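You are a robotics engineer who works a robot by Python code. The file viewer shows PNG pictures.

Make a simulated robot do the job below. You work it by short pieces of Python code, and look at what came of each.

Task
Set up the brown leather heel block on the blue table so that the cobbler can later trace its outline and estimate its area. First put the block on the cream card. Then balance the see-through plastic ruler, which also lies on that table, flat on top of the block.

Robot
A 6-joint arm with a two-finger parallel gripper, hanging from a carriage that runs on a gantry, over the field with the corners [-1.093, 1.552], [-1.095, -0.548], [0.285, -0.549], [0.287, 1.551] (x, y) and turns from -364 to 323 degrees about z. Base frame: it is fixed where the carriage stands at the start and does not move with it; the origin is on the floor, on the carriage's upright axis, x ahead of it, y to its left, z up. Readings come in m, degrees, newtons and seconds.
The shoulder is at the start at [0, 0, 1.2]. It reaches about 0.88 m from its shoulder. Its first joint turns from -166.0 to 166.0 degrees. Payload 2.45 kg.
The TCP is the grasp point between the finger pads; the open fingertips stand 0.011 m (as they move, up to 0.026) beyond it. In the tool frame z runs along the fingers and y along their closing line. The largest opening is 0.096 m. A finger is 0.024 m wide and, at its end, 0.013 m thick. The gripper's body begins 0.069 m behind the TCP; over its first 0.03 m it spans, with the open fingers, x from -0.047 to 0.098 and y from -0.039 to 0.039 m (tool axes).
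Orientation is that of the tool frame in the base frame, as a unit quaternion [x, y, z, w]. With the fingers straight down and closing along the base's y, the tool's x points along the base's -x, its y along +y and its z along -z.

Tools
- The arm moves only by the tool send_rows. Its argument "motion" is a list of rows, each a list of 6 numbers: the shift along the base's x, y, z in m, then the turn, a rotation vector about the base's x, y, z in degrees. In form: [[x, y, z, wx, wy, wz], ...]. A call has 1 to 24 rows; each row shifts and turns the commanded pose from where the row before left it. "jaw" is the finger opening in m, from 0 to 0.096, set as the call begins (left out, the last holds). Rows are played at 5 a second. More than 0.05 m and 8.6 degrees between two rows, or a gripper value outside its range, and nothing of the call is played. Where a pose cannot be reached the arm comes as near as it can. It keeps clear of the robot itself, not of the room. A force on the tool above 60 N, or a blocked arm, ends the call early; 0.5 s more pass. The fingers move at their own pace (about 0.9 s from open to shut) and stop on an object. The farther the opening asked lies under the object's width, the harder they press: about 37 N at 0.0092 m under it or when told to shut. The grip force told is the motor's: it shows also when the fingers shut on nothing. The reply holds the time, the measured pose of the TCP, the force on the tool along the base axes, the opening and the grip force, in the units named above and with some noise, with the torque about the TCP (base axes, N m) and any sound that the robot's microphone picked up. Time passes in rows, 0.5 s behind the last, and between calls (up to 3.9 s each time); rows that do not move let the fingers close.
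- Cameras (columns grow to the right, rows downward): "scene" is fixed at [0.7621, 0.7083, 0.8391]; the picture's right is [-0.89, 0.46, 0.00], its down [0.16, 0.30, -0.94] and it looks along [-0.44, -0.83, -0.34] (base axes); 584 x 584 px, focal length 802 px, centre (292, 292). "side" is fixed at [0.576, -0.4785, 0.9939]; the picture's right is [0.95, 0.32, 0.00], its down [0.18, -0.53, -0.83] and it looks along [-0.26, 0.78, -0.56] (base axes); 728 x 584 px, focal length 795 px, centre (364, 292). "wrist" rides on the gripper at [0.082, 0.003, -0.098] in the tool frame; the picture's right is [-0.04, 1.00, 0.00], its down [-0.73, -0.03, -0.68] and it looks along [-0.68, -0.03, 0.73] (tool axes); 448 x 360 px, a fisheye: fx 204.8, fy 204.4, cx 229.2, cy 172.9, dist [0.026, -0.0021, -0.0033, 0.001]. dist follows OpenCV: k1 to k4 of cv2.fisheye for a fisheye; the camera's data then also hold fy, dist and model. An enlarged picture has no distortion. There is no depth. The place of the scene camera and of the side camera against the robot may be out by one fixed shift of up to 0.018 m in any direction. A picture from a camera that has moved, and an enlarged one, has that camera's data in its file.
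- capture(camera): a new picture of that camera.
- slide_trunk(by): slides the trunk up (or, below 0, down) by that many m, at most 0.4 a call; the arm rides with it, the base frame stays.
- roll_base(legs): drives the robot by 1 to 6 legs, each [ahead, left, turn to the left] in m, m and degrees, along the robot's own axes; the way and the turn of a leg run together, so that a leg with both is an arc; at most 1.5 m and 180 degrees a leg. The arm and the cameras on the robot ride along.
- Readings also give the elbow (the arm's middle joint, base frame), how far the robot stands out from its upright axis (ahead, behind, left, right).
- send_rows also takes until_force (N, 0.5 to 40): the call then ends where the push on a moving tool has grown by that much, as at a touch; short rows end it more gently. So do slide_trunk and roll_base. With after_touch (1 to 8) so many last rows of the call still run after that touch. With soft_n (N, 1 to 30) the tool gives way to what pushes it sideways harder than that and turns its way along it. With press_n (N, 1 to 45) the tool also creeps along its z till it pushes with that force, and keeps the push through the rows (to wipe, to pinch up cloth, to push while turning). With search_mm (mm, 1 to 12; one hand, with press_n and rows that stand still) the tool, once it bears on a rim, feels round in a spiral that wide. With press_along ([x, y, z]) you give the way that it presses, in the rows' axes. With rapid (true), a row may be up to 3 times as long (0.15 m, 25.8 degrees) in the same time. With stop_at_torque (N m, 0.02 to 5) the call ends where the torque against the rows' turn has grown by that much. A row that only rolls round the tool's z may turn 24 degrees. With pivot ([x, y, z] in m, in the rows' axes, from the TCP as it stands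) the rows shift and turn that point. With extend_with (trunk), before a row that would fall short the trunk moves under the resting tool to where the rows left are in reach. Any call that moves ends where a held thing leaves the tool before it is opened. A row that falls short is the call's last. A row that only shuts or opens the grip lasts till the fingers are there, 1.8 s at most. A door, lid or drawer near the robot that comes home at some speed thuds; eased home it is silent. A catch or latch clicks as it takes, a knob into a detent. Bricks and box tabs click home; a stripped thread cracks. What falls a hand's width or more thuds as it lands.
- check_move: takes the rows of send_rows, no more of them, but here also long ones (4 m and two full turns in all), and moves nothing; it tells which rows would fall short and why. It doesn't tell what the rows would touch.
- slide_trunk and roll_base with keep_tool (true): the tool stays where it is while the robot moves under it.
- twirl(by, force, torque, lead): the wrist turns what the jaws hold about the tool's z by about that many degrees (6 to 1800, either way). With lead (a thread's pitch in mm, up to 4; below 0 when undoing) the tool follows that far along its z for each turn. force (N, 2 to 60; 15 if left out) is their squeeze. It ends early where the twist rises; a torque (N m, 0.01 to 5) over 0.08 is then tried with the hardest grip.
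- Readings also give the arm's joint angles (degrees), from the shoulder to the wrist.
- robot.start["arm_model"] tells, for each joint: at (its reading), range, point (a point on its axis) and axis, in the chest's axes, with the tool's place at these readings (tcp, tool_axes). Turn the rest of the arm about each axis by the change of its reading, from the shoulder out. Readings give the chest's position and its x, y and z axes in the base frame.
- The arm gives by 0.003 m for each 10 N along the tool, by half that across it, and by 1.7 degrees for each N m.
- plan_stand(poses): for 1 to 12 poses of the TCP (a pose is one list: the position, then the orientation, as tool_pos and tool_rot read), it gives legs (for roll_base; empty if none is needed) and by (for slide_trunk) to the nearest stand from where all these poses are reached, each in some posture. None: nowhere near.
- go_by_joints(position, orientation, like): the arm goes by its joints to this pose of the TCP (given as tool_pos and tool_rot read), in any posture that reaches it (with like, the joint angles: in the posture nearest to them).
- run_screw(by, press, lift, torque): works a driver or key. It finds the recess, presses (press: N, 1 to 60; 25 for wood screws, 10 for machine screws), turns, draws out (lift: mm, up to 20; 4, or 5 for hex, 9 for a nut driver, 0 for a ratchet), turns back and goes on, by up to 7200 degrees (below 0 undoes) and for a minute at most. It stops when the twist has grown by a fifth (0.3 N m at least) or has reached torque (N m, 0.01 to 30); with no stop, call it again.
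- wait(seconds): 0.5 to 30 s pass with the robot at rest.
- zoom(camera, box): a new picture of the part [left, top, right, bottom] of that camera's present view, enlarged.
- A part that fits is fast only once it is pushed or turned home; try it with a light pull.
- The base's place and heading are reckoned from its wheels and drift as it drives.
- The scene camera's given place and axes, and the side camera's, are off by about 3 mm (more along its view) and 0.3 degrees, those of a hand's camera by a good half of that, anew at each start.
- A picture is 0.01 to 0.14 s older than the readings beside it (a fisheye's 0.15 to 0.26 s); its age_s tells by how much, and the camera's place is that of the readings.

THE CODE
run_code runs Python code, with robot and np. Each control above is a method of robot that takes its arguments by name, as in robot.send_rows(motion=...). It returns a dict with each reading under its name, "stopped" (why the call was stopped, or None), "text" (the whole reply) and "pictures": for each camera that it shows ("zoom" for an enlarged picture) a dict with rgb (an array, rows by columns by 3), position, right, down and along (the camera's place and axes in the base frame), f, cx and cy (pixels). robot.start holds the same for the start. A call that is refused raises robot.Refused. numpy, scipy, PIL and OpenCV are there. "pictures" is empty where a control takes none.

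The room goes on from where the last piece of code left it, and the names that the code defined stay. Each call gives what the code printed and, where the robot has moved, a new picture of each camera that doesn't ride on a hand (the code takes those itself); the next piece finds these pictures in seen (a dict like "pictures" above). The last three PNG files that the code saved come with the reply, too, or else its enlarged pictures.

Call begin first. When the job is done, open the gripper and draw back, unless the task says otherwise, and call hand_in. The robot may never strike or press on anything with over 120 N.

Request:
begin()

```text
The code runs in /workdir/runs/start0.
clock: 0.0
tool_pos: [0.3811, 0.1133, 0.7313]
tool_rot: [0.0, 1.0, 0.0, 0.0]
ft_force: [-0.1, -0.3, -0.1]
wrist_torque: [-0.01, -0.01, 0.0]
opening: 0.0963
finger_force: 0.1
joint angles: [-16.6, 11.4, 0.0, 103.0, 0.0, -114.4, 16.6]
elbow: [0.1013, 0.0291, 0.86]
trunk travel left (down, up): [-0.154, 0.448]
robot x, y, heading: [0.0016, 0.0011, 0.1]
stands out: [0.429, 0.094, 0.183, 0.109]
chest position: [0.001, -0.0008, 1.2008]
chest axes: [[1.0, 0.0, 0.0], [0.0, 1.0, 0.0], [0.0, 0.0, 1.0]]
at 0 s; pictures: scene, side
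```

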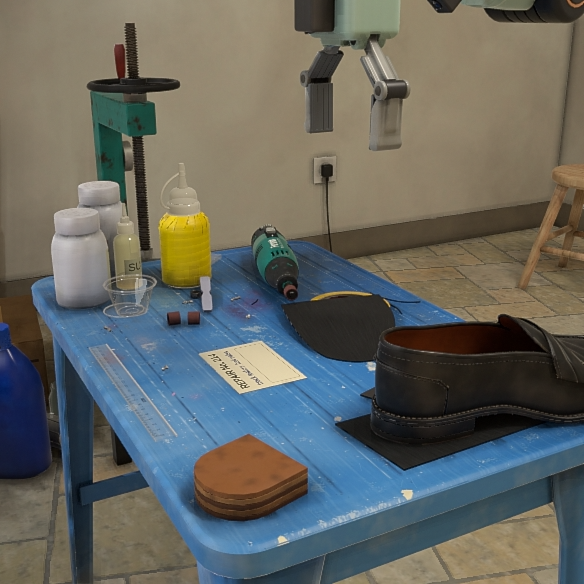

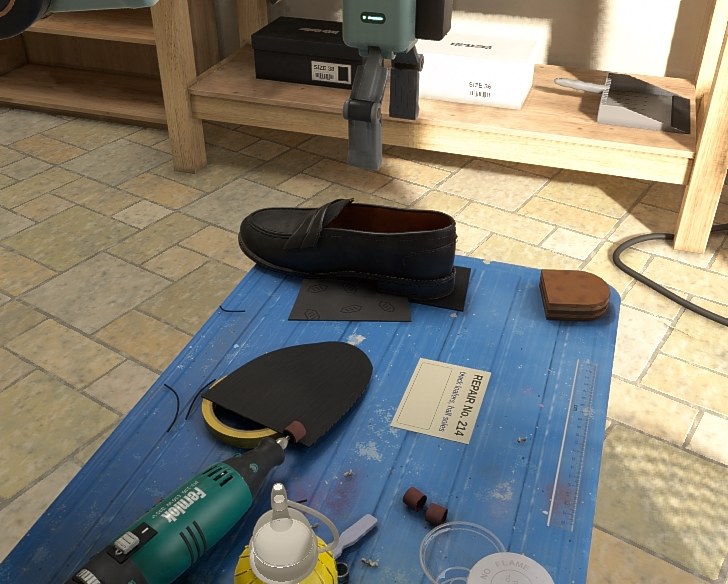

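```python
import numpy as np
from PIL import Image
print(robot.start.keys())
for k,v in robot.start.items():
    if k not in('pictures','text'): print(k,v)
for k,p in robot.start['pictures'].items():
    print(k,{a:(b if a!='rgb' else b.shape) for a,b in p.items()})
w=robot.capture(camera='wrist')
print(w['text'])
p=w['pictures']['wrist']; print({a:(b if a!='rgb' else b.shape) for a,b in p.items()})
Image.fromarray(p['rgb']).resize((896,720),Image.LANCZOS).save('w.png')
z1=robot.zoom(camera='scene',box=[70,320,330,540])['pictures']['zoom']
Image.fromarray(z1['rgb']).save('z1.png')
z2=robot.zoom(camera='side',box=[370,250,650,540])['pictures']['zoom']
Image.fromarray(z2['rgb']).save('z2.png')
print({a:(b if a!='rgb' else b.shape) for a,b in z2.items()})
```

```text
dict_keys(['stopped', 'text', 'clock', 'tool_pos', 'tool_rot', 'ft_force', 'wrist_torque', 'opening', 'finger_force', 'joint angles', 'elbow', 'trunk travel left (down, up)', 'robot x, y, heading', 'stands out', 'chest position', 'chest axes', 'pictures', 'arm_model'])
stopped None
clock 0.0
tool_pos [0.3811, 0.1133, 0.7313]
tool_rot [0.0, 1.0, 0.0, 0.0]
ft_force [-0.1, -0.3, -0.1]
wrist_torque [-0.01, -0.01, 0.0]
opening 0.0963
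finger_force 0.1
joint angles [-16.6, 11.4, 0.0, 103.0, 0.0, -114.4, 16.6]
elbow [0.1013, 0.0291, 0.86]
trunk travel left (down, up) [-0.154, 0.448]
robot x, y, heading [0.0016, 0.0011, 0.1]
stands out [0.429, 0.094, 0.183, 0.109]
chest position [0.001, -0.0008, 1.2008]
chest axes [[1.0, 0.0, 0.0], [0.0, 1.0, 0.0], [0.0, 0.0, 1.0]]
arm_model {'at': [-16.63, 11.37, 0.0, 103.01, 0.0, -114.39, 16.63], 'range': [[-164.0, 164.0], [-66.0, 124.0], [0.0, 0.0], [2.0, 147.0], [-164.0, 164.0], [-115.0, 55.0], [-172.0, 172.0]], 'point': [[0.0, 0.0, 0.1009], [0.0, 0.0, 0.0], [0.0201, 0.006, -0.1041], [0.1011, 0.0302, -0.3398], [0.2005, 0.0599, -0.3329], [0.3809, 0.1137, -0.2475], [0.3809, 0.1137, -0.3175]], 'axis': [[0.0, 0.0, -1.0], [0.2861, -0.9582, 0.0], [0.0, 0.0, 0.0], [0.2861, -0.9582, 0.0], [0.8727, 0.2606, 0.4129], [0.2861, -0.9582, 0.0], [0.0, 0.0, -1.0]], 'slides': [False, False, False, False, False, False, False], 'tcp': [0.3809, 0.1137, -0.4691], 'tool_axes': [[-1.0, 0.0001, 0.0], [0.0001, 1.0, 0.0], [0.0, 0.0, -1.0]]}
scene {'position': array([0.7621, 0.7083, 0.8391]), 'right': array([-0.8855,  0.4647,  0.    ]), 'down': array([ 0.1563,  0.2978, -0.9417]), 'along': array([-0.4376, -0.8339, -0.3364]), 'f': 802.3, 'cx': 292.0, 'cy': 292.0, 'age_s': 0.026, 'rgb': (584, 584, 3)}
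wrist {'position': array([0.2996, 0.1171, 0.8298]), 'right': array([0.0413, 0.9992, 0.0018]), 'down': array([ 0.7336, -0.0315,  0.6789]), 'along': array([ 0.6784, -0.0268, -0.7343]), 'f': 204.8, 'cx': 229.2, 'cy': 172.9, 'fy': 204.4, 'dist': array([ 0.026 , -0.0021, -0.0033,  0.001 ]), 'model': 'fisheye', 'age_s': 0.196, 'rgb': (360, 448, 3)}
side {'position': array([ 0.576 , -0.4785,  0.9939]), 'right': array([0.9476, 0.3196, 0.    ]), 'down': array([ 0.1793, -0.5318, -0.8277]), 'along': array([-0.2645,  0.7843, -0.5612]), 'f': 794.8, 'cx': 364.0, 'cy': 292.0, 'age_s': 0.028, 'rgb': (584, 728, 3)}
taken
{'position': array([0.2996, 0.1171, 0.8298]), 'right': array([0.0413, 0.9992, 0.0018]), 'down': array([ 0.7336, -0.0315,  0.6789]), 'along': array([ 0.6784, -0.0268, -0.7343]), 'f': 204.8, 'cx': 229.2, 'cy': 172.9, 'fy': 204.4, 'dist': array([ 0.026 , -0.0021, -0.0033,  0.001 ]), 'model': 'fisheye', 'age_s': 0.196, 'rgb': (360, 448, 3)}
{'position': array([ 0.576 , -0.4785,  0.9939]), 'right': array([0.9476, 0.3196, 0.    ]), 'down': array([ 0.1793, -0.5318, -0.8277]), 'along': array([-0.2645,  0.7843, -0.5612]), 'f': 1600.7, 'cx': 70.0, 'cy': 84.6, 'age_s': 0.028, 'rgb': (584, 728, 3)}
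at 0 s; pictures: w.png, z1.png, z2.png
```

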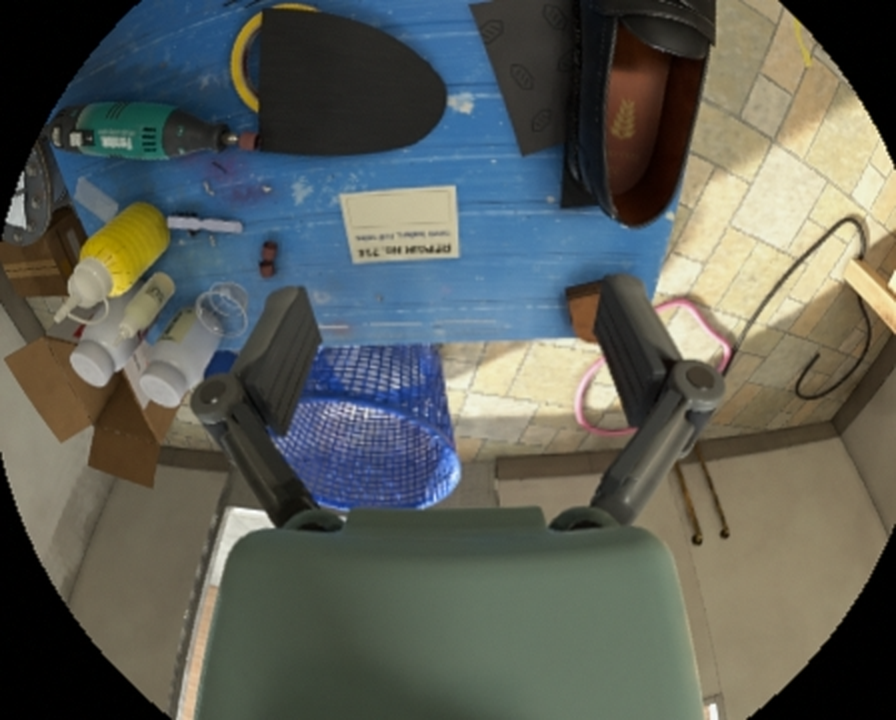

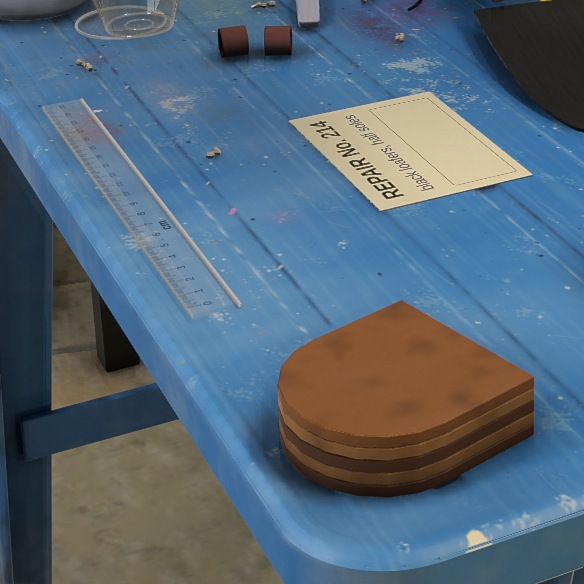

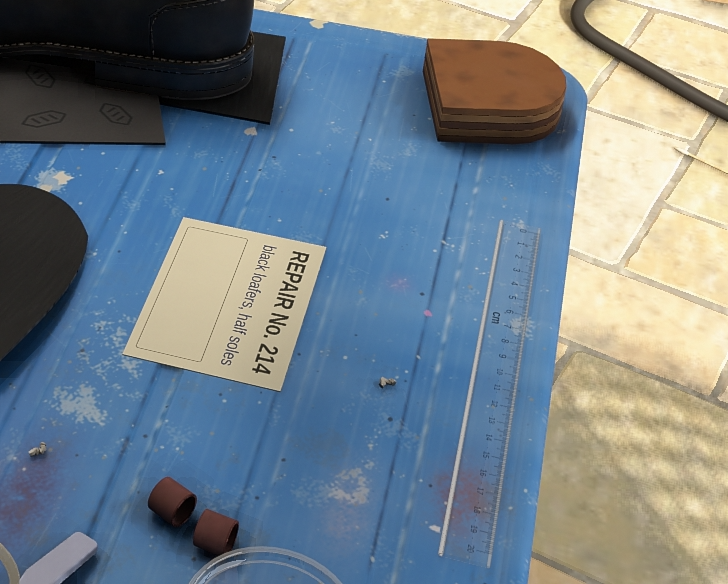

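```python
import cv2
from scipy.spatial.transform import Rotation as Rot
def ray(p,u,v):
    if p.get('model')=='fisheye':
        K=np.array([[p['f'],0,p['cx']],[0,p['fy'],p['cy']],[0,0,1.]])
        xd=(u-p['cx'])/p['f']; yd=(v-p['cy'])/p['fy']; td=np.hypot(xd,yd); t=td
        k=p['dist']
        for _ in range(20):
            t=td/(1+k[0]*t**2+k[1]*t**4+k[2]*t**6+k[3]*t**8)
        c=np.array([xd/max(td,1e-9)*np.sin(t),yd/max(td,1e-9)*np.sin(t),np.cos(t)])
    else:
        c=np.array([(u-p['cx'])/p['f'],(v-p['cy'])/p['f'],1.])
    d=c[0]*np.array(p['right'])+c[1]*np.array(p['down'])+c[2]*np.array(p['along'])
    return np.array(p['position']),d/np.linalg.norm(d)
def proj(p,X):
    d=np.array(X)-np.array(p['position']); c=np.array([d@p['right'],d@p['down'],d@p['along']])
    if p.get('model')=='fisheye':
        r=np.hypot(c[0],c[1]); t=np.arctan2(r,c[2]);k=p['dist']; td=t*(1+k[0]*t**2+k[1]*t**4+k[2]*t**6+k[3]*t**8)
        return np.array([p['cx']+p['f']*td*c[0]/r,p['cy']+p['fy']*td*c[1]/r])
    return np.array([p['cx']+p['f']*c[0]/c[2],p['cy']+p['f']*c[1]/c[2]])
def tri(*rs):
    A=np.zeros((3,3));b=np.zeros(3)
    for o,d in rs:
        M=np.eye(3)-np.outer(d,d);A+=M;b+=M@o
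    X=np.linalg.solve(A,b)
    return X,[float(np.linalg.norm(np.cross(X-o,d))) for o,d in rs]
def onz(p,u,v,z):
    o,d=ray(p,u,v);return o+d*(z-o[2])/d[2]
np.set_printoptions(precision=4,suppress=True)
pairs={'card1':((289,121),(280,390)),'card2':((382,211),(326,246)),'card3':((532,175),(184,217)),'card4':((430,92),(123,353)),
'blkA':((402,300),(441,109)),'blkB':((534,377),(427,39)),'rul_in0':((240,307),(502,220)),'rul_in1':((82,99),(441,555)),'rul_o0':((193,319),(541,229)),'rul_o1':((42,107),(490,568))}
for k,(a,b) in pairs.items():
    print(k,*tri(ray(z1,*a),ray(z2,*b)))
w0=p
for k,uv in {'card1':(353,264),'card2':(459,258),'card3':(456,185),'card4':(340,195)}.items():
    a,b=pairs[k]
    print(k,*tri(ray(z1,*a),ray(z2,*b),ray(w0,uv[0]/2,uv[1]/2)))
```

```text
card1 [0.5033 0.0109 0.509 ] [0.001272520293450345, 0.001272520293450398]
card2 [0.503  0.1108 0.5088] [0.0016343322984597873, 0.0016343322984598966]
card3 [0.4341 0.1104 0.509 ] [0.001597889471677992, 0.0015978894716779724]
card4 [0.4338 0.0113 0.5091] [0.001568251765585082, 0.001568251765585008]
blkA [0.5403 0.2115 0.529 ] [0.0016266541232468877, 0.0016266541232470052]
blkB [0.524  0.2755 0.5293] [0.0017164800115172247, 0.0017164800115173483]
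rul_in0 [0.5796 0.1564 0.509 ] [0.0014313248296234406, 0.0014313248296231517]
rul_in1 [ 0.5792 -0.0554  0.5097] [0.0015622279866506971, 0.001562227986650562]
rul_o0 [0.5975 0.156  0.5086] [0.0018139704022930453, 0.0018139704022930678]
rul_o1 [ 0.5975 -0.0556  0.5095] [0.0014140361030462812, 0.001414036103046207]
card1 [0.4994 0.0102 0.5057] [0.003481754219561184, 0.005456127465800439, 0.007604827203407674]
card2 [0.4991 0.1102 0.5055] [0.0032927155288084314, 0.005773547425766922, 0.007591475547949529]
card3 [0.4288 0.1102 0.5057] [0.004114177270575608, 0.006488235253251787, 0.008898869137666205]
card4 [0.4292 0.0112 0.506 ] [0.003965096040762938, 0.005725699385156042, 0.008010134272594123]
at 0 s; pictures: none, as the robot has not moved
```

```python
zb1=robot.zoom(camera='scene',box=[185,415,320,550])['pictures']['zoom']
zb2=robot.zoom(camera='side',box=[520,250,640,346])['pictures']['zoom']
zr=robot.zoom(camera='scene',box=[110,380,210,480])['pictures']['zoom']
Image.fromarray(zb1['rgb']).save('a.png');Image.fromarray(zb2['rgb']).save('b.png');Image.fromarray(zr['rgb']).save('c.png')
def Rdown(yaw): return Rot.from_euler('z',yaw,degrees=True)*Rot.from_quat([0,1,0,0])
def pose(p,yaw): return list(p)+list(Rdown(yaw).as_quat())
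poses=[pose([0.555,0.25,0.51],14),pose([0.555,0.25,0.65],14),pose([0.46,0.06,0.51],90),pose([0.46,0.06,0.65],90),pose([0.58,0.05,0.51],90),pose([0.58,0.05,0.65],90)]
print(robot.plan_stand(poses=poses)['text'])
```

```text
legs: [[0.2826, 0.1501, 0.0]]
by: 0.0
at 0 s; pictures: scene, side, a.png, b.png, c.png
```

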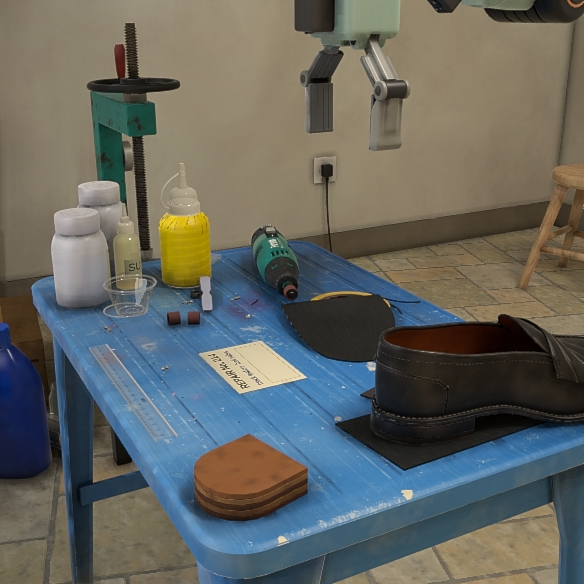

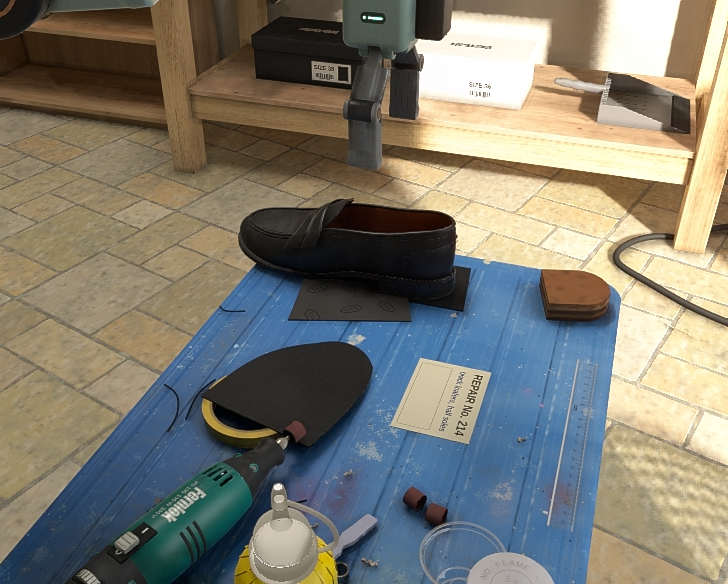

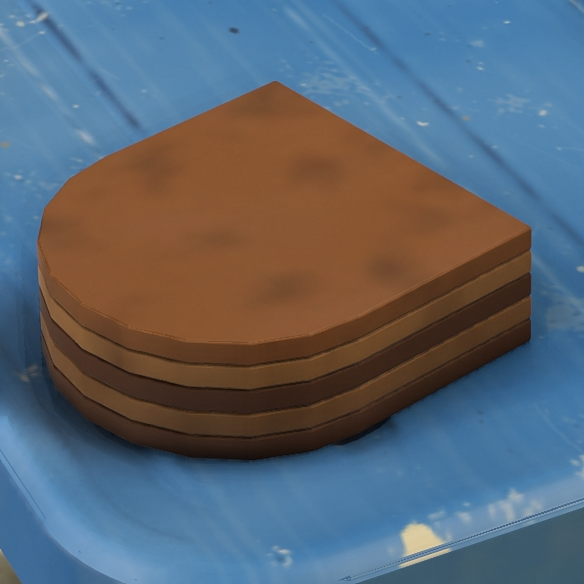

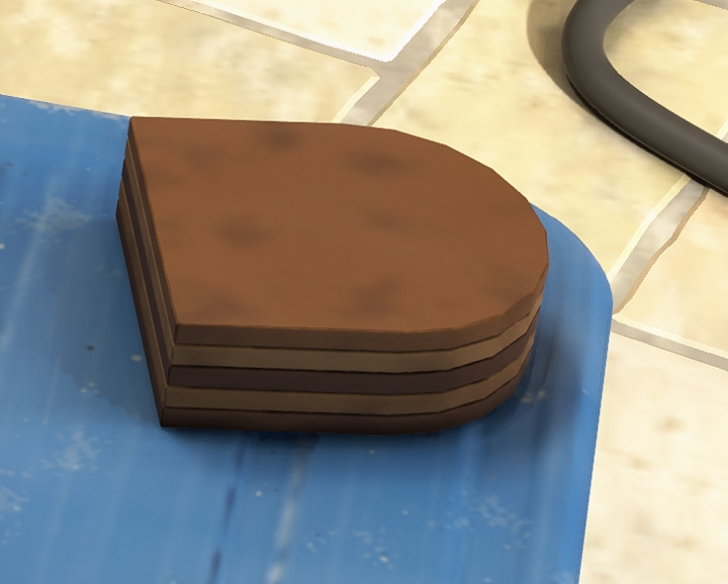

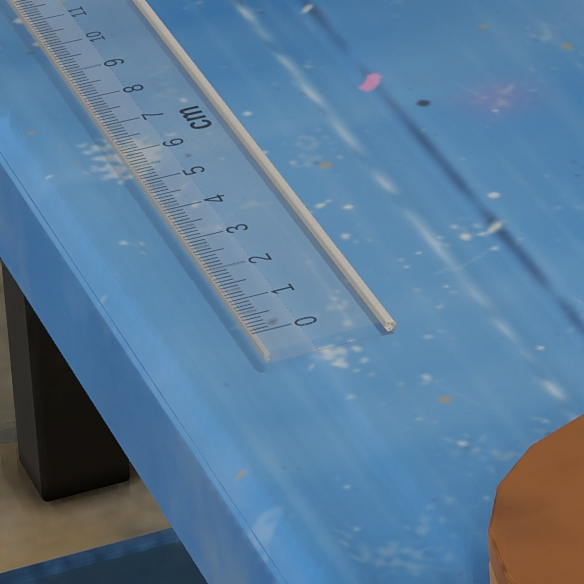

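```python
A,_=tri(ray(zb1,275,81),ray(zb2,177,323));B,_=tri(ray(zb1,531,229),ray(zb2,132,117));print(A,B,np.linalg.norm(A-B))
zt=(A[2]+B[2])/2
ex=np.cross(B-A,[0,0,1]);ex/=np.linalg.norm(ex);ey=np.cross([0,0,1],ex);print(ex,np.degrees(np.arctan2(ex[1],ex[0])))
for zz,pts in((zb1,[(275,81),(110,155),(72,176),(45,208),(38,242),(50,275),(80,304),(124,328),(186,341),(250,343),(316,334),(367,315),(531,229)]),(zb2,[(177,323),(380,333),(440,331),(492,317),(530,294),(549,262),(546,230),(526,197),(492,168),(448,145),(395,129),(340,123),(132,117)])):
    for uv in pts:
        X=onz(zz,*uv,zt); d=X-(A+B)/2; print(uv,X,round(d@ex,4),round(d@ey,4))
    print()
# height: bottom corner
for zz,top,bot in((zb1,(531,229),(531,339)),(zb2,(177,323),(162,426))):
    T=onz(zz,*top,zt)
    print(min((np.linalg.norm(proj(zz,T-[0,0,h])-bot),h) for h in np.arange(0.01,0.04,0.0002)))
print(onz(zr,392,327,.509),onz(zr,268,360,.509))
```

```text
[0.5411 0.2126 0.5297] [0.5244 0.2759 0.5295] 0.06546180731826821
[ 0.9668  0.2555 -0.    ] 14.801300456102116
(275, 81) [0.5392 0.2118 0.5296] -0.002 -0.033
(110, 155) [0.5747 0.2216 0.5296] 0.0347 -0.0326
(72, 176) [0.5829 0.2249 0.5296] 0.0436 -0.0315
(45, 208) [0.5906 0.2322 0.5296] 0.0529 -0.0264
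(38, 242) [0.5954 0.2414 0.5296] 0.0598 -0.0188
(50, 275) [0.5972 0.2514 0.5296] 0.0641 -0.0096
(80, 304) [0.596  0.2613 0.5296] 0.0655 0.0004
(124, 328) [0.5924 0.2707 0.5296] 0.0644 0.0104
(186, 341) [0.5852 0.2785 0.5296] 0.0595 0.0198
(250, 343) [0.5766 0.2836 0.5296] 0.0525 0.0269
(316, 334) [0.5665 0.2862 0.5296] 0.0433 0.032
(367, 315) [0.5571 0.2852 0.5296] 0.034 0.0334
(531, 229) [0.5223 0.2753 0.5296] -0.0022 0.0327

(177, 323) [0.5426 0.2116 0.5296] 0.0012 -0.034
(380, 333) [0.5752 0.2196 0.5296] 0.0348 -0.0347
(440, 331) [0.5847 0.2234 0.5296] 0.0449 -0.0334
(492, 317) [0.5926 0.2304 0.5296] 0.0543 -0.0287
(530, 294) [0.5981 0.2394 0.5296] 0.062 -0.0213
(549, 262) [0.6004 0.2504 0.5296] 0.067 -0.0113
(546, 230) [0.5992 0.2604 0.5296] 0.0684 -0.0014
(526, 197) [0.5951 0.2699 0.5296] 0.0668 0.0089
(492, 168) [0.5887 0.2775 0.5296] 0.0626 0.0179
(448, 145) [0.5806 0.2827 0.5296] 0.0561 0.025
(395, 129) [0.5712 0.2851 0.5296] 0.0476 0.0297
(340, 123) [0.5617 0.284  0.5296] 0.0381 0.031
(132, 117) [0.5261 0.2741 0.5296] 0.0012 0.0306

(np.float64(0.9677847167291345), np.float64(0.02100000000000003))
(np.float64(1.2704492423660787), np.float64(0.02140000000000003))
[0.5774 0.1551 0.509 ] [0.5956 0.1557 0.509 ]
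at 0 s; pictures: none, as the robot has not moved
```

```python
r=robot.roll_base(legs=[[0.16,0.03,0]])
print(r['text'])
def wshot(name=None,scale=2):
    p=robot.capture(camera='wrist')['pictures']['wrist']
    if name: Image.fromarray(p['rgb']).resize((448*scale,360*scale),Image.LANCZOS).save(name)
    return p
robot.wait(seconds=0.5)
w1=wshot('w.png')
```

```text
clock: 1.8
tool_pos: [0.5391, 0.1446, 0.7302]
tool_rot: [0.001, 1.0, 0.0, 0.0]
ft_force: [0.2, 0.4, 0.6]
wrist_torque: [-0.01, -0.02, 0.0]
opening: 0.0963
finger_force: 0.0
joint angles: [-16.6, 11.4, 0.0, 103.0, 0.0, -114.4, 16.6]
elbow: [0.2605, 0.0618, 0.8605]
trunk travel left (down, up): [-0.154, 0.448]
robot x, y, heading: [0.1595, 0.0324, -0.1]
stands out: [0.429, 0.094, 0.183, 0.109]
chest position: [0.1582, 0.03, 1.2008]
chest axes: [[1.0, -0.0012, -0.0001], [0.0012, 1.0, 0.0], [0.0001, 0.0, 1.0]]
at 2 s; pictures: scene, side, w.png
```

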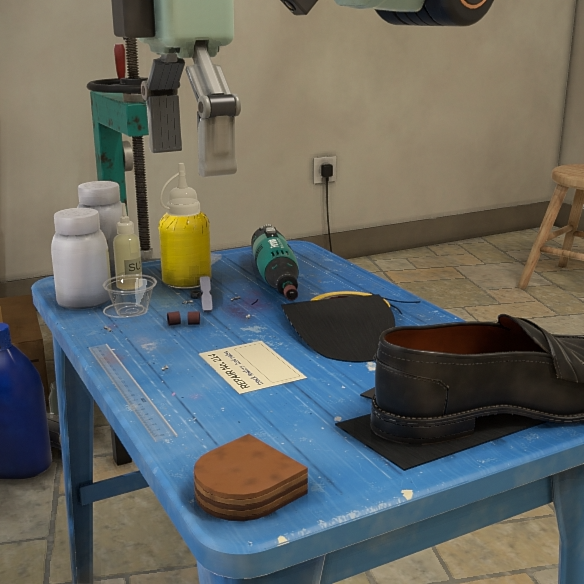

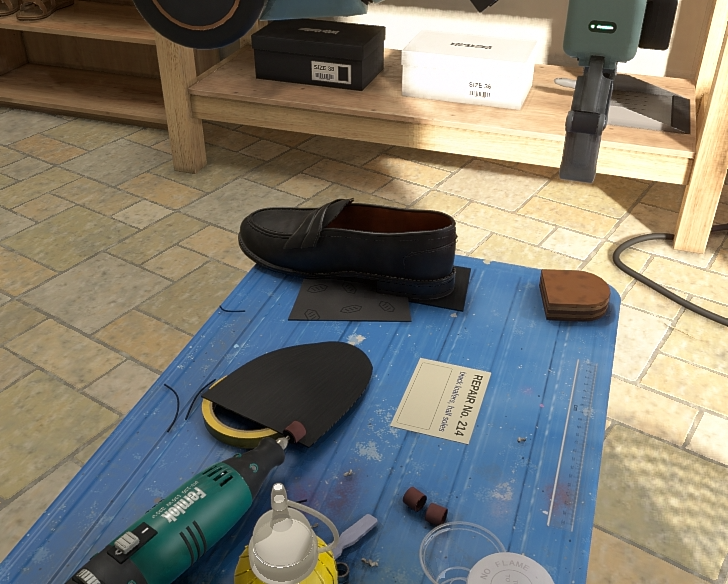

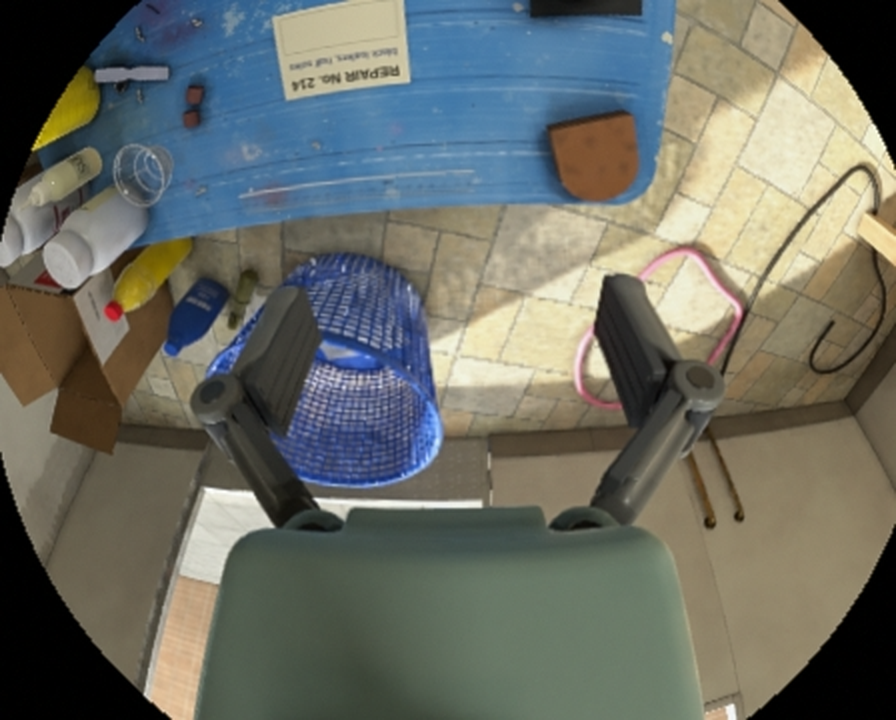

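```python
last=None
def cur():
    return np.array(last['tool_pos']),Rot.from_quat(last['tool_rot'])
def brief(r):
    print({k:r.get(k) for k in('stopped','tool_pos','tool_rot','ft_force','wrist_torque','opening','finger_force','joint angles')})
def rows_to(p0,R0,p,R,step=0.03,ang=6):
    d=np.array(p)-p0; rv=(R*R0.inv()).as_rotvec(degrees=True)
    n=int(max(1,np.ceil(np.linalg.norm(d)/step),np.ceil(np.linalg.norm(rv)/ang)))
    return [list(d/n)+list(rv/n)]*n
r=robot.roll_base(legs=[[0.07,0.08,0]],keep_tool=True); last=r; print(r['text'])
cp,cR=cur()
for tgt,yaw in(([0.555,0.25,0.52],15),([0.46,0.06,0.52],90),([0.46,0.06,0.62],90),([0.585,0.05,0.52],90),([0.46,0.06,0.52],-90)):
    print(robot.check_move(motion=rows_to(cp,cR,tgt,Rdown(yaw)))['text'])
```

```text
clock: 3.6
tool_pos: [0.5397, 0.1422, 0.7306]
tool_rot: [0.001, 1.0, 0.0, 0.0]
ft_force: [-0.3, -0.8, -0.8]
wrist_torque: [0.0, 0.01, -0.01]
opening: 0.0963
finger_force: 0.1
joint angles: [-14.7, 8.3, 0.0, 107.1, 0.0, -115.3, 14.7]
elbow: [0.2584, 0.0669, 0.8539]
trunk travel left (down, up): [-0.154, 0.448]
robot x, y, heading: [0.1748, 0.0456, -0.3]
stands out: [0.412, 0.094, 0.165, 0.109]
chest position: [0.1744, 0.0475, 1.2008]
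chest axes: [[1.0, -0.0012, 0.0], [0.0012, 1.0, -0.0001], [0.0, 0.0001, 1.0]]
cut short: leg 1
every row is in reach
every row is in reach
every row is in reach
every row is in reach
every row is in reach
at 4 s; pictures: scene, side
```

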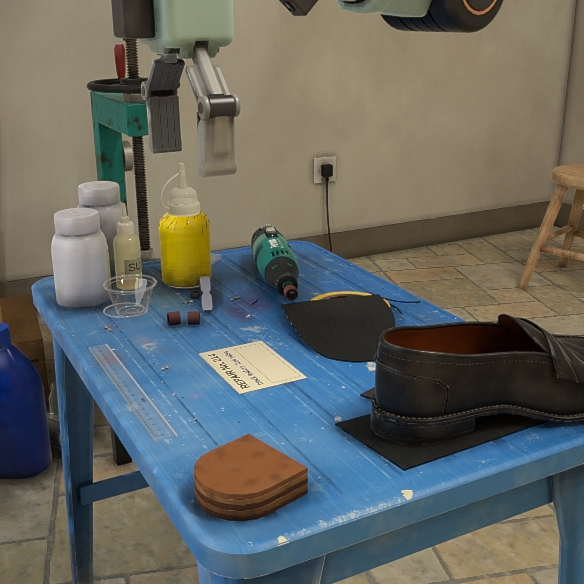

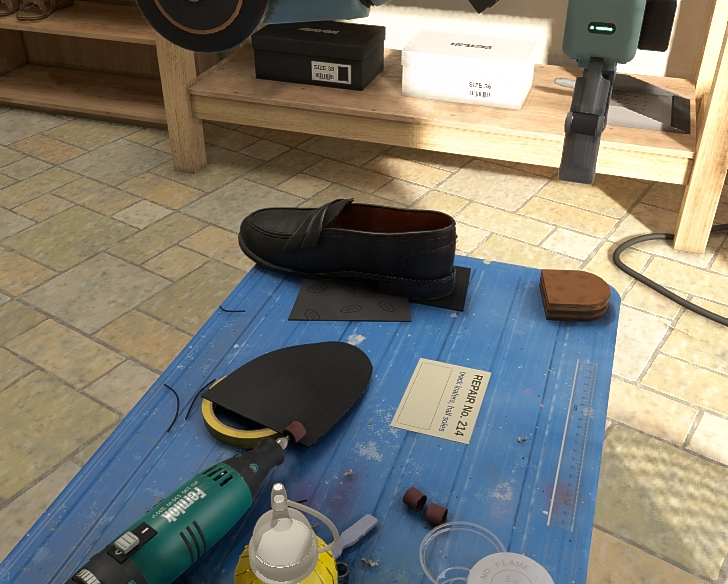

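```python
cmd_p,cmd_R=cur()
def move(p,R=None,step=0.025,ang=6,settle=1,show=True,**kw):
    """absolute move, measured from the present reading"""
    global last
    p0,R0=cur()
    if R is None: R=R0
    rows=rows_to(p0,R0,p,R,step,ang)+[[0]*6]*settle
    while rows:
        r=robot.send_rows(motion=rows[:24],**kw); last=r; rows=rows[24:]
        if r['stopped']: break
    if show: brief(r)
    return r
def rel(rows,show=True,**kw):
    global last
    r=robot.send_rows(motion=rows,**kw); last=r
    if show: brief(r)
    return r
move([0.48,0.10,0.64],Rdown(0))
r=robot.roll_base(legs=[[0.04,0.05,0]],keep_tool=True); last=r; print(r['text'])
move([0.46,0.06,0.60],Rdown(0))
last=robot.wait(seconds=0.5);brief(last)
w2=wshot('w.png')
```

```text
{'stopped': None, 'tool_pos': [0.4816, 0.1004, 0.643], 'tool_rot': [0.001, 1.0, 0.001, 0.0], 'ft_force': [-0.1, -0.8, 0.3], 'wrist_torque': [-0.01, 0.0, 0.01], 'opening': 0.0963, 'finger_force': 0.0, 'joint angles': [-10.1, -5.1, 0.0, 105.6, 0.0, -100.4, 10.1]}
clock: 7.1
tool_pos: [0.4799, 0.0993, 0.6419]
tool_rot: [0.001, 1.0, 0.0, 0.0]
ft_force: [0.0, -0.2, -0.4]
wrist_torque: [0.02, 0.0, 0.02]
opening: 0.0963
finger_force: 0.0
joint angles: [-0.9, -12.4, 0.0, 112.4, 0.0, -100.0, 0.9]
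elbow: [0.1753, 0.099, 0.8503]
trunk travel left (down, up): [-0.154, 0.448]
robot x, y, heading: [0.2141, 0.0965, -0.2]
stands out: [0.312, 0.098, 0.118, 0.109]
chest position: [0.2138, 0.0957, 1.1999]
chest axes: [[1.0, -0.0012, -0.0002], [0.0012, 1.0, -0.0002], [0.0002, 0.0002, 1.0]]
{'stopped': None, 'tool_pos': [0.4601, 0.0602, 0.6013], 'tool_rot': [0.001, 1.0, 0.0, 0.0], 'ft_force': [0.3, 0.1, 0.3], 'wrist_torque': [-0.02, -0.02, 0.0], 'opening': 0.0963, 'finger_force': 0.0, 'joint angles': [8.4, -15.1, 0.0, 106.9, 0.0, -91.8, -8.4]}
{'stopped': None, 'tool_pos': [0.4604, 0.0603, 0.6014], 'tool_rot': [0.001, 1.0, 0.0, 0.0], 'ft_force': [-0.2, 0.3, 0.4], 'wrist_torque': [0.03, -0.02, -0.01], 'opening': 0.0963, 'finger_force': 0.0, 'joint angles': [8.3, -15.1, 0.0, 106.9, 0.0, -91.8, -8.3]}
at 9 s; pictures: scene, side, w.png
```

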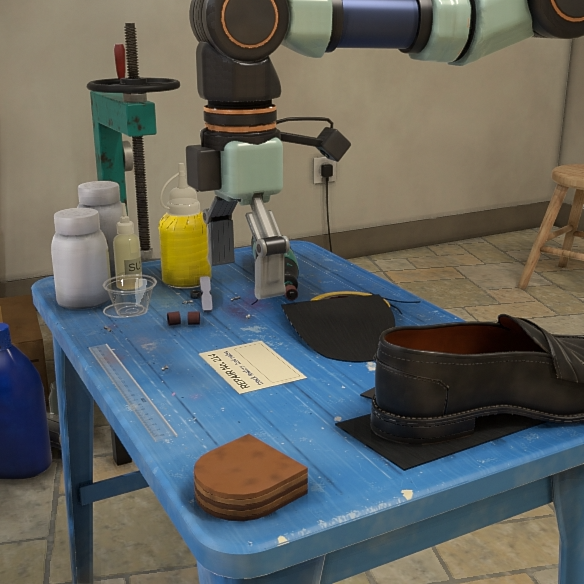

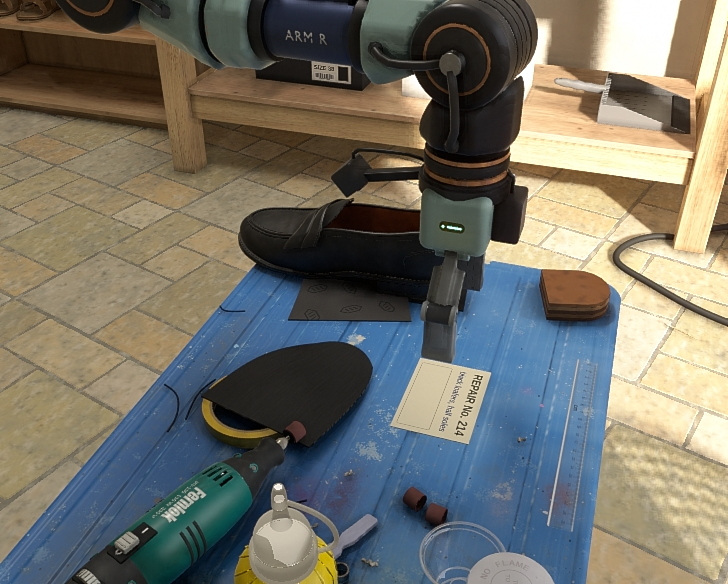

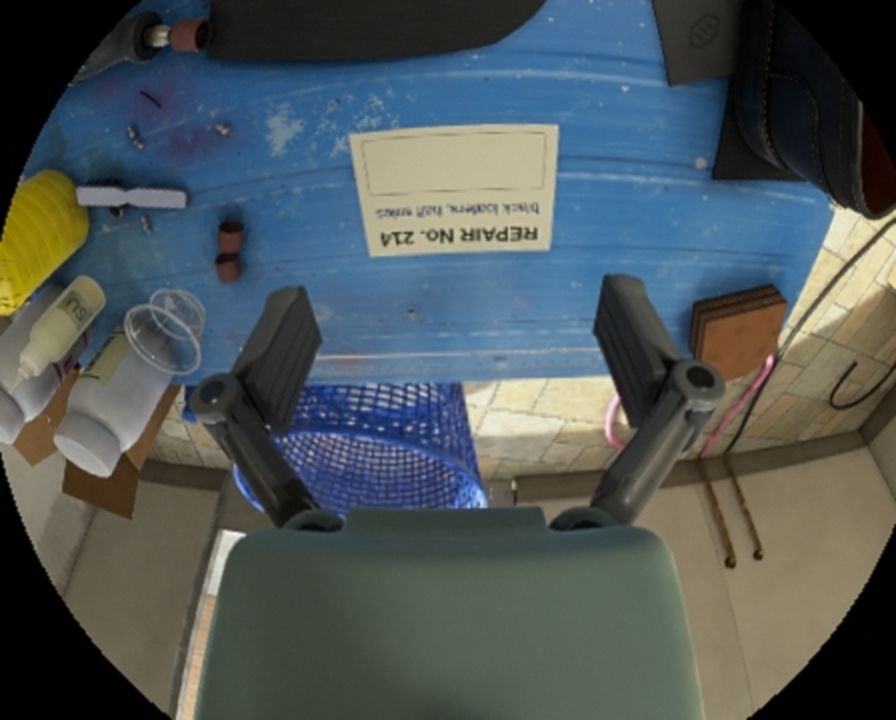

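```python
def wzoom(X,half,name=None,cam='wrist',ref=None):
    p=ref if ref is not None else robot.capture(camera=cam)['pictures'][cam]
    u,v=proj(p,X); H,W=p['rgb'].shape[:2]; hx=half*W/H
    box=[int(max(0,u-hx)),int(max(0,v-half)),int(min(W,u+hx)),int(min(H,v+half))]
    z=robot.zoom(camera=cam,box=box)['pictures']['zoom']
    if name: Image.fromarray(z['rgb']).save(name)
    return z
cardc=np.array([0.456,0.06,0.503])
views=[]
views.append((last,wzoom(cardc,55,'a.png')))
print({a:(b if a!='rgb' else b.shape) for a,b in views[-1][1].items()})
move([0.50,0.13,0.60],Rdown(45)); last=robot.wait(seconds=0.5)
views.append((last,wzoom(cardc,55,'b.png')))
move([0.46,0.07,0.60],Rdown(90)); last=robot.wait(seconds=0.5)
views.append((last,wzoom(cardc,55,'c.png')))
```

```text
{'position': array([0.3785, 0.0644, 0.6989]), 'right': array([ 0.0401,  0.9992, -0.0004]), 'down': array([ 0.734 , -0.0291,  0.6785]), 'along': array([ 0.6779, -0.0276, -0.7346]), 'f': 558.8, 'cx': 229.8, 'cy': 467.5, 'age_s': 0.179, 'rgb': (448, 448, 3)}
{'stopped': None, 'tool_pos': [0.5011, 0.13, 0.5977], 'tool_rot': [-0.384, 0.923, -0.002, -0.002], 'ft_force': [-0.1, 0.1, 0.7], 'wrist_torque': [-0.02, -0.01, 0.01], 'opening': 0.0963, 'finger_force': 0.1, 'joint angles': [-7.0, -8.4, 0.0, 100.6, -0.2, -92.3, -38.3]}
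{'stopped': None, 'tool_pos': [0.4575, 0.0702, 0.5989], 'tool_rot': [-0.707, 0.707, 0.002, 0.004], 'ft_force': [-0.4, 0.1, -0.5], 'wrist_torque': [0.0, -0.02, 0.01], 'opening': 0.0963, 'finger_force': 0.0, 'joint angles': [6.6, -15.7, 0.0, 107.1, 0.4, -91.3, -96.7]}
at 14 s; pictures: scene, side, a.png, b.png, c.png
```

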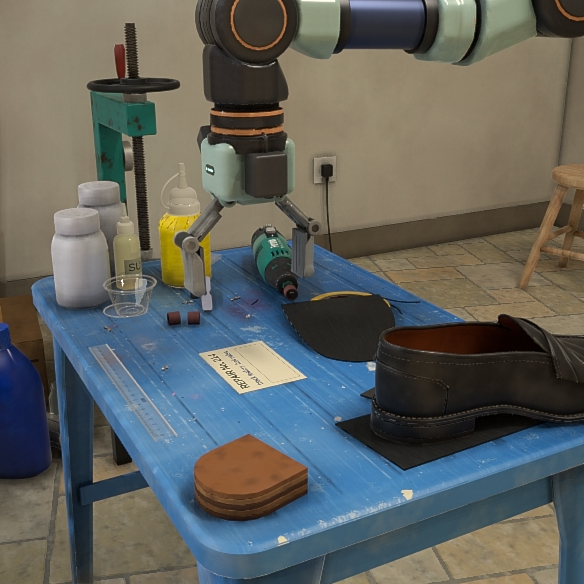

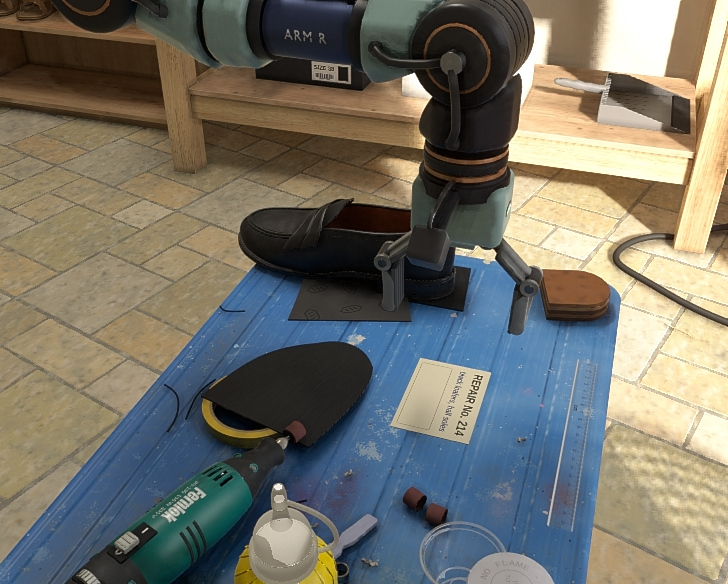

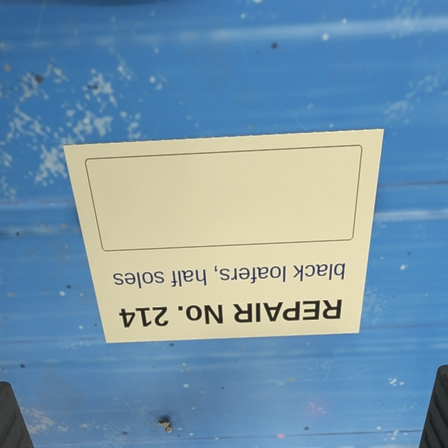

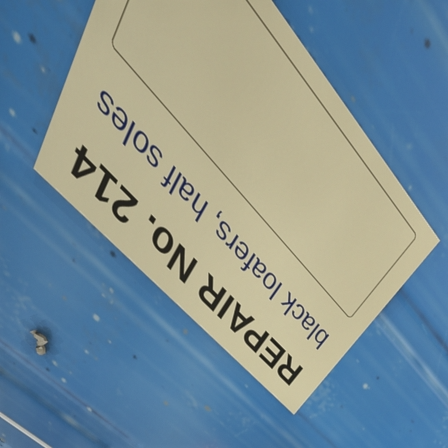

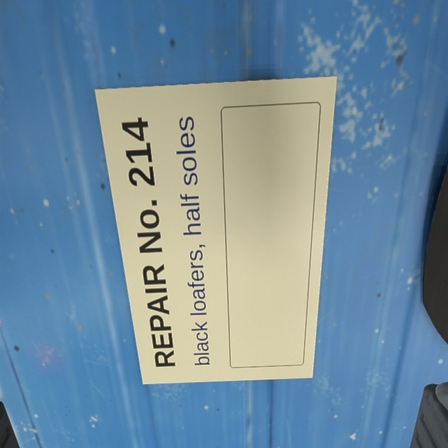

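```python
obs=[{'1':(107,343),'2':(359.5,332.5),'3':(384,128.5),'4':(63.5,145)},{'1':(33.5,167.5),'2':(295,414.5),'3':(440.5,240)},{'1':(95,89),'2':(142.5,384),'3':(313,378),'4':(337,76)}]
cardW={};cardF={}
for k in '1234':
    rs=[ray(v[1],*o[k]) for v,o in zip(views,obs) if k in o]
    X,e=tri(*rs);cardW[k]=X
    a,b=pairs['card'+k];F,_=tri(ray(z1,*a),ray(z2,*b));cardF[k]=F
    print(k,X,np.round(e,4),F-X)
for v,o in zip(views,obs):
    print(v[0]['tool_pos'],{k:onz(v[1],*o[k],0.5).round(4) for k in o})
```

```text
1 [0.4917 0.0112 0.5021] [0.0009 0.0006 0.0006] [ 0.0116 -0.0003  0.0069]
2 [0.4915 0.1116 0.5015] [0.0011 0.0006 0.0007] [ 0.0115 -0.0008  0.0074]
3 [0.4212 0.1109 0.5021] [0.0012 0.0007 0.0008] [ 0.0129 -0.0005  0.0068]
4 [0.4214 0.011  0.5019] [0.0007 0.0007] [0.0124 0.0003 0.0072]
[0.4604, 0.0603, 0.6014] {'1': array([0.492 , 0.0103, 0.5   ]), '2': array([0.4914, 0.1112, 0.5   ]), '3': array([0.4208, 0.1105, 0.5   ]), '4': array([0.4213, 0.01  , 0.5   ])}
[0.5013, 0.13, 0.5978] {'1': array([0.4929, 0.0102, 0.5   ]), '2': array([0.4925, 0.1119, 0.5   ]), '3': array([0.4217, 0.1114, 0.5   ])}
[0.4575, 0.0703, 0.5988] {'1': array([0.4924, 0.012 , 0.5   ]), '2': array([0.492 , 0.1133, 0.5   ]), '3': array([0.4209, 0.1132, 0.5   ]), '4': array([0.4216, 0.0117, 0.5   ])}
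at 14 s; pictures: none, as the robot has not moved
```

```python
off=np.mean([cardF[k]-cardW[k] for k in '1234'],axis=0);print(off)
S=robot.start['pictures']
print('shoe heel top',tri(ray(S['scene'],381,335),ray(S['side'],454,222))[0]-off)
print('shoe tongue',tri(ray(S['scene'],502,315),ray(S['side'],352,200))[0]-off)
mid=(A+B)/2-off
g=mid+0.024*ex;print(mid,g)
move([0.50,0.14,0.63],Rdown(50),settle=0)
move([g[0],g[1],0.61],Rdown(14.8),settle=2); last=robot.wait(seconds=0.5);brief(last)
vb=wzoom(mid+0.03*ex,50,'a.png')
wshot('w.png');
```

```text
[ 0.0121 -0.0003  0.0071]
shoe heel top [0.4217 0.2296 0.5894]
shoe tongue [0.3078 0.2401 0.5898]
[0.5207 0.2445 0.5225] [0.5439 0.2507 0.5225]
{'stopped': None, 'tool_pos': [0.502, 0.1385, 0.6318], 'tool_rot': [-0.423, 0.906, 0.0, -0.005], 'ft_force': [-0.2, -0.3, -0.7], 'wrist_torque': [-0.01, 0.04, 0.01], 'opening': 0.0963, 'finger_force': 0.1, 'joint angles': [-8.7, -8.2, 0.0, 106.6, -0.2, -99.0, -41.5]}
{'stopped': None, 'tool_pos': [0.5449, 0.2533, 0.6118], 'tool_rot': [-0.13, 0.992, -0.001, 0.003], 'ft_force': [-0.5, -0.6, -0.4], 'wrist_torque': [-0.04, -0.01, 0.03], 'opening': 0.0963, 'finger_force': 0.1, 'joint angles': [-25.7, 3.5, 0.0, 90.2, -0.3, -93.4, 10.8]}
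{'stopped': None, 'tool_pos': [0.545, 0.2534, 0.6119], 'tool_rot': [-0.131, 0.991, 0.0, 0.004], 'ft_force': [-0.3, 0.5, -0.2], 'wrist_torque': [-0.03, 0.03, 0.0], 'opening': 0.0963, 'finger_force': 0.0, 'joint angles': [-25.6, 3.4, 0.0, 90.3, -0.2, -93.3, 10.6]}
at 18 s; pictures: scene, side, a.png, w.png
```

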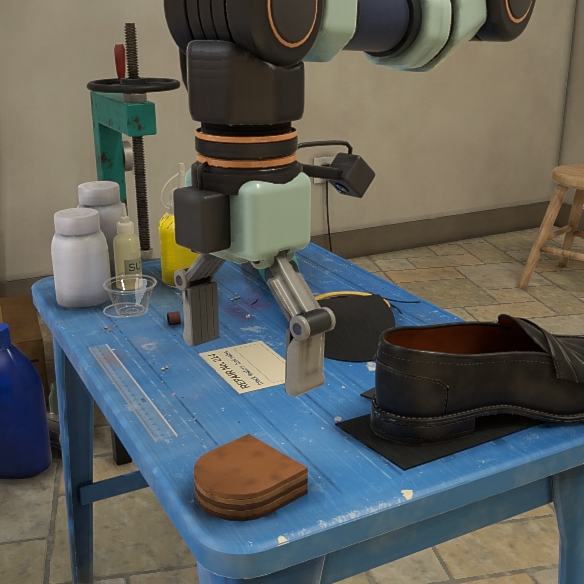

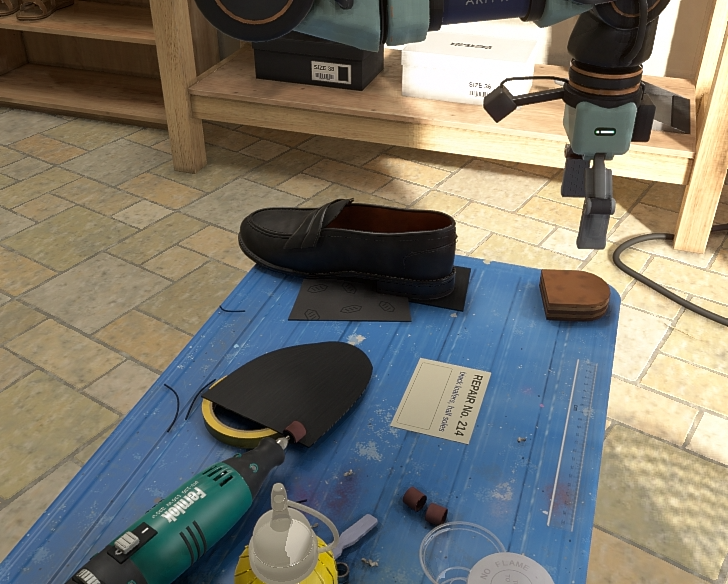

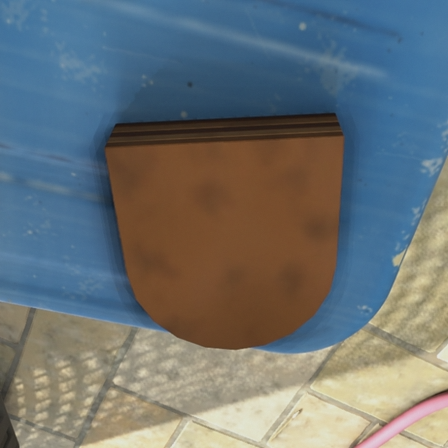

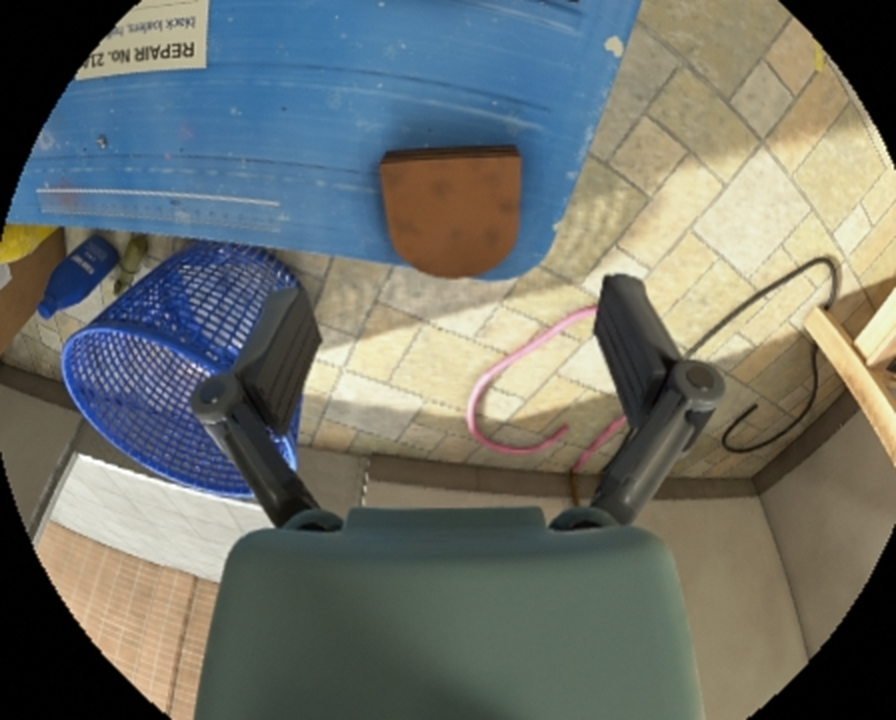

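```python
for z in (0.5225,0.524):
    a=onz(vb,105.5,147,z);b=onz(vb,344,136,z);t=onz(vb,235,349,z)
    print(a,b,(a+b)/2,np.linalg.norm(a-b),np.degrees(np.arctan2(-(b-a)[0],(b-a)[1])),(t-(a+b)/2)@ex)
ims=[];fz=[]
for j in (0.096,0.066,0.03,0.018):
    rel([[0]*6]*4,jaw=j)
    z=robot.zoom(camera='scene',box=[170,270,340,440])['pictures']['zoom'];fz.append((last,z));ims.append(z['rgb'])
Image.fromarray(np.vstack([np.hstack(ims[:2]),np.hstack(ims[2:])])).save('a.png')
rel([[0]*6]*4,jaw=0.09)
```

```text
[0.5289 0.213  0.5225] [0.5117 0.2766 0.5225] [0.5203 0.2448 0.5225] 0.06582771996403063 15.12064945024953 0.06804056944154988
[0.5284 0.2132 0.524 ] [0.5113 0.2762 0.524 ] [0.5199 0.2447 0.524 ] 0.06530025425919064 15.12064945024957 0.06749537257102453
{'stopped': None, 'tool_pos': [0.5449, 0.2533, 0.6119], 'tool_rot': [-0.131, 0.991, 0.0, 0.004], 'ft_force': [-0.8, 1.1, -0.8], 'wrist_torque': [-0.01, -0.02, 0.01], 'opening': 0.0963, 'finger_force': 0.0, 'joint angles': [-25.6, 3.4, 0.0, 90.3, -0.2, -93.3, 10.6]}
{'stopped': None, 'tool_pos': [0.545, 0.2534, 0.6119], 'tool_rot': [-0.13, 0.991, -0.001, 0.005], 'ft_force': [-0.1, -0.2, -0.4], 'wrist_torque': [0.0, -0.02, 0.03], 'opening': 0.0661, 'finger_force': 0.0, 'joint angles': [-25.6, 3.4, 0.0, 90.3, -0.2, -93.3, 10.6]}
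{'stopped': None, 'tool_pos': [0.545, 0.2533, 0.6119], 'tool_rot': [-0.129, 0.992, -0.001, 0.005], 'ft_force': [0.0, 0.5, 0.1], 'wrist_torque': [0.04, 0.0, 0.01], 'opening': 0.0301, 'finger_force': 0.1, 'joint angles': [-25.6, 3.4, 0.0, 90.3, -0.2, -93.3, 10.6]}
{'stopped': None, 'tool_pos': [0.5449, 0.2533, 0.6119], 'tool_rot': [-0.13, 0.991, -0.001, 0.005], 'ft_force': [0.1, 0.3, -0.3], 'wrist_torque': [0.02, -0.01, 0.03], 'opening': 0.0181, 'finger_force': 0.1, 'joint angles': [-25.6, 3.4, 0.0, 90.3, -0.2, -93.3, 10.6]}
{'stopped': None, 'tool_pos': [0.545, 0.2533, 0.6119], 'tool_rot': [-0.13, 0.991, -0.001, 0.005], 'ft_force': [-0.3, -0.1, 0.6], 'wrist_torque': [-0.03, 0.01, 0.0], 'opening': 0.0904, 'finger_force': 0.0, 'joint angles': [-25.6, 3.4, 0.0, 90.3, -0.2, -93.3, 10.6]}
at 25 s; pictures: scene, side, a.png
```

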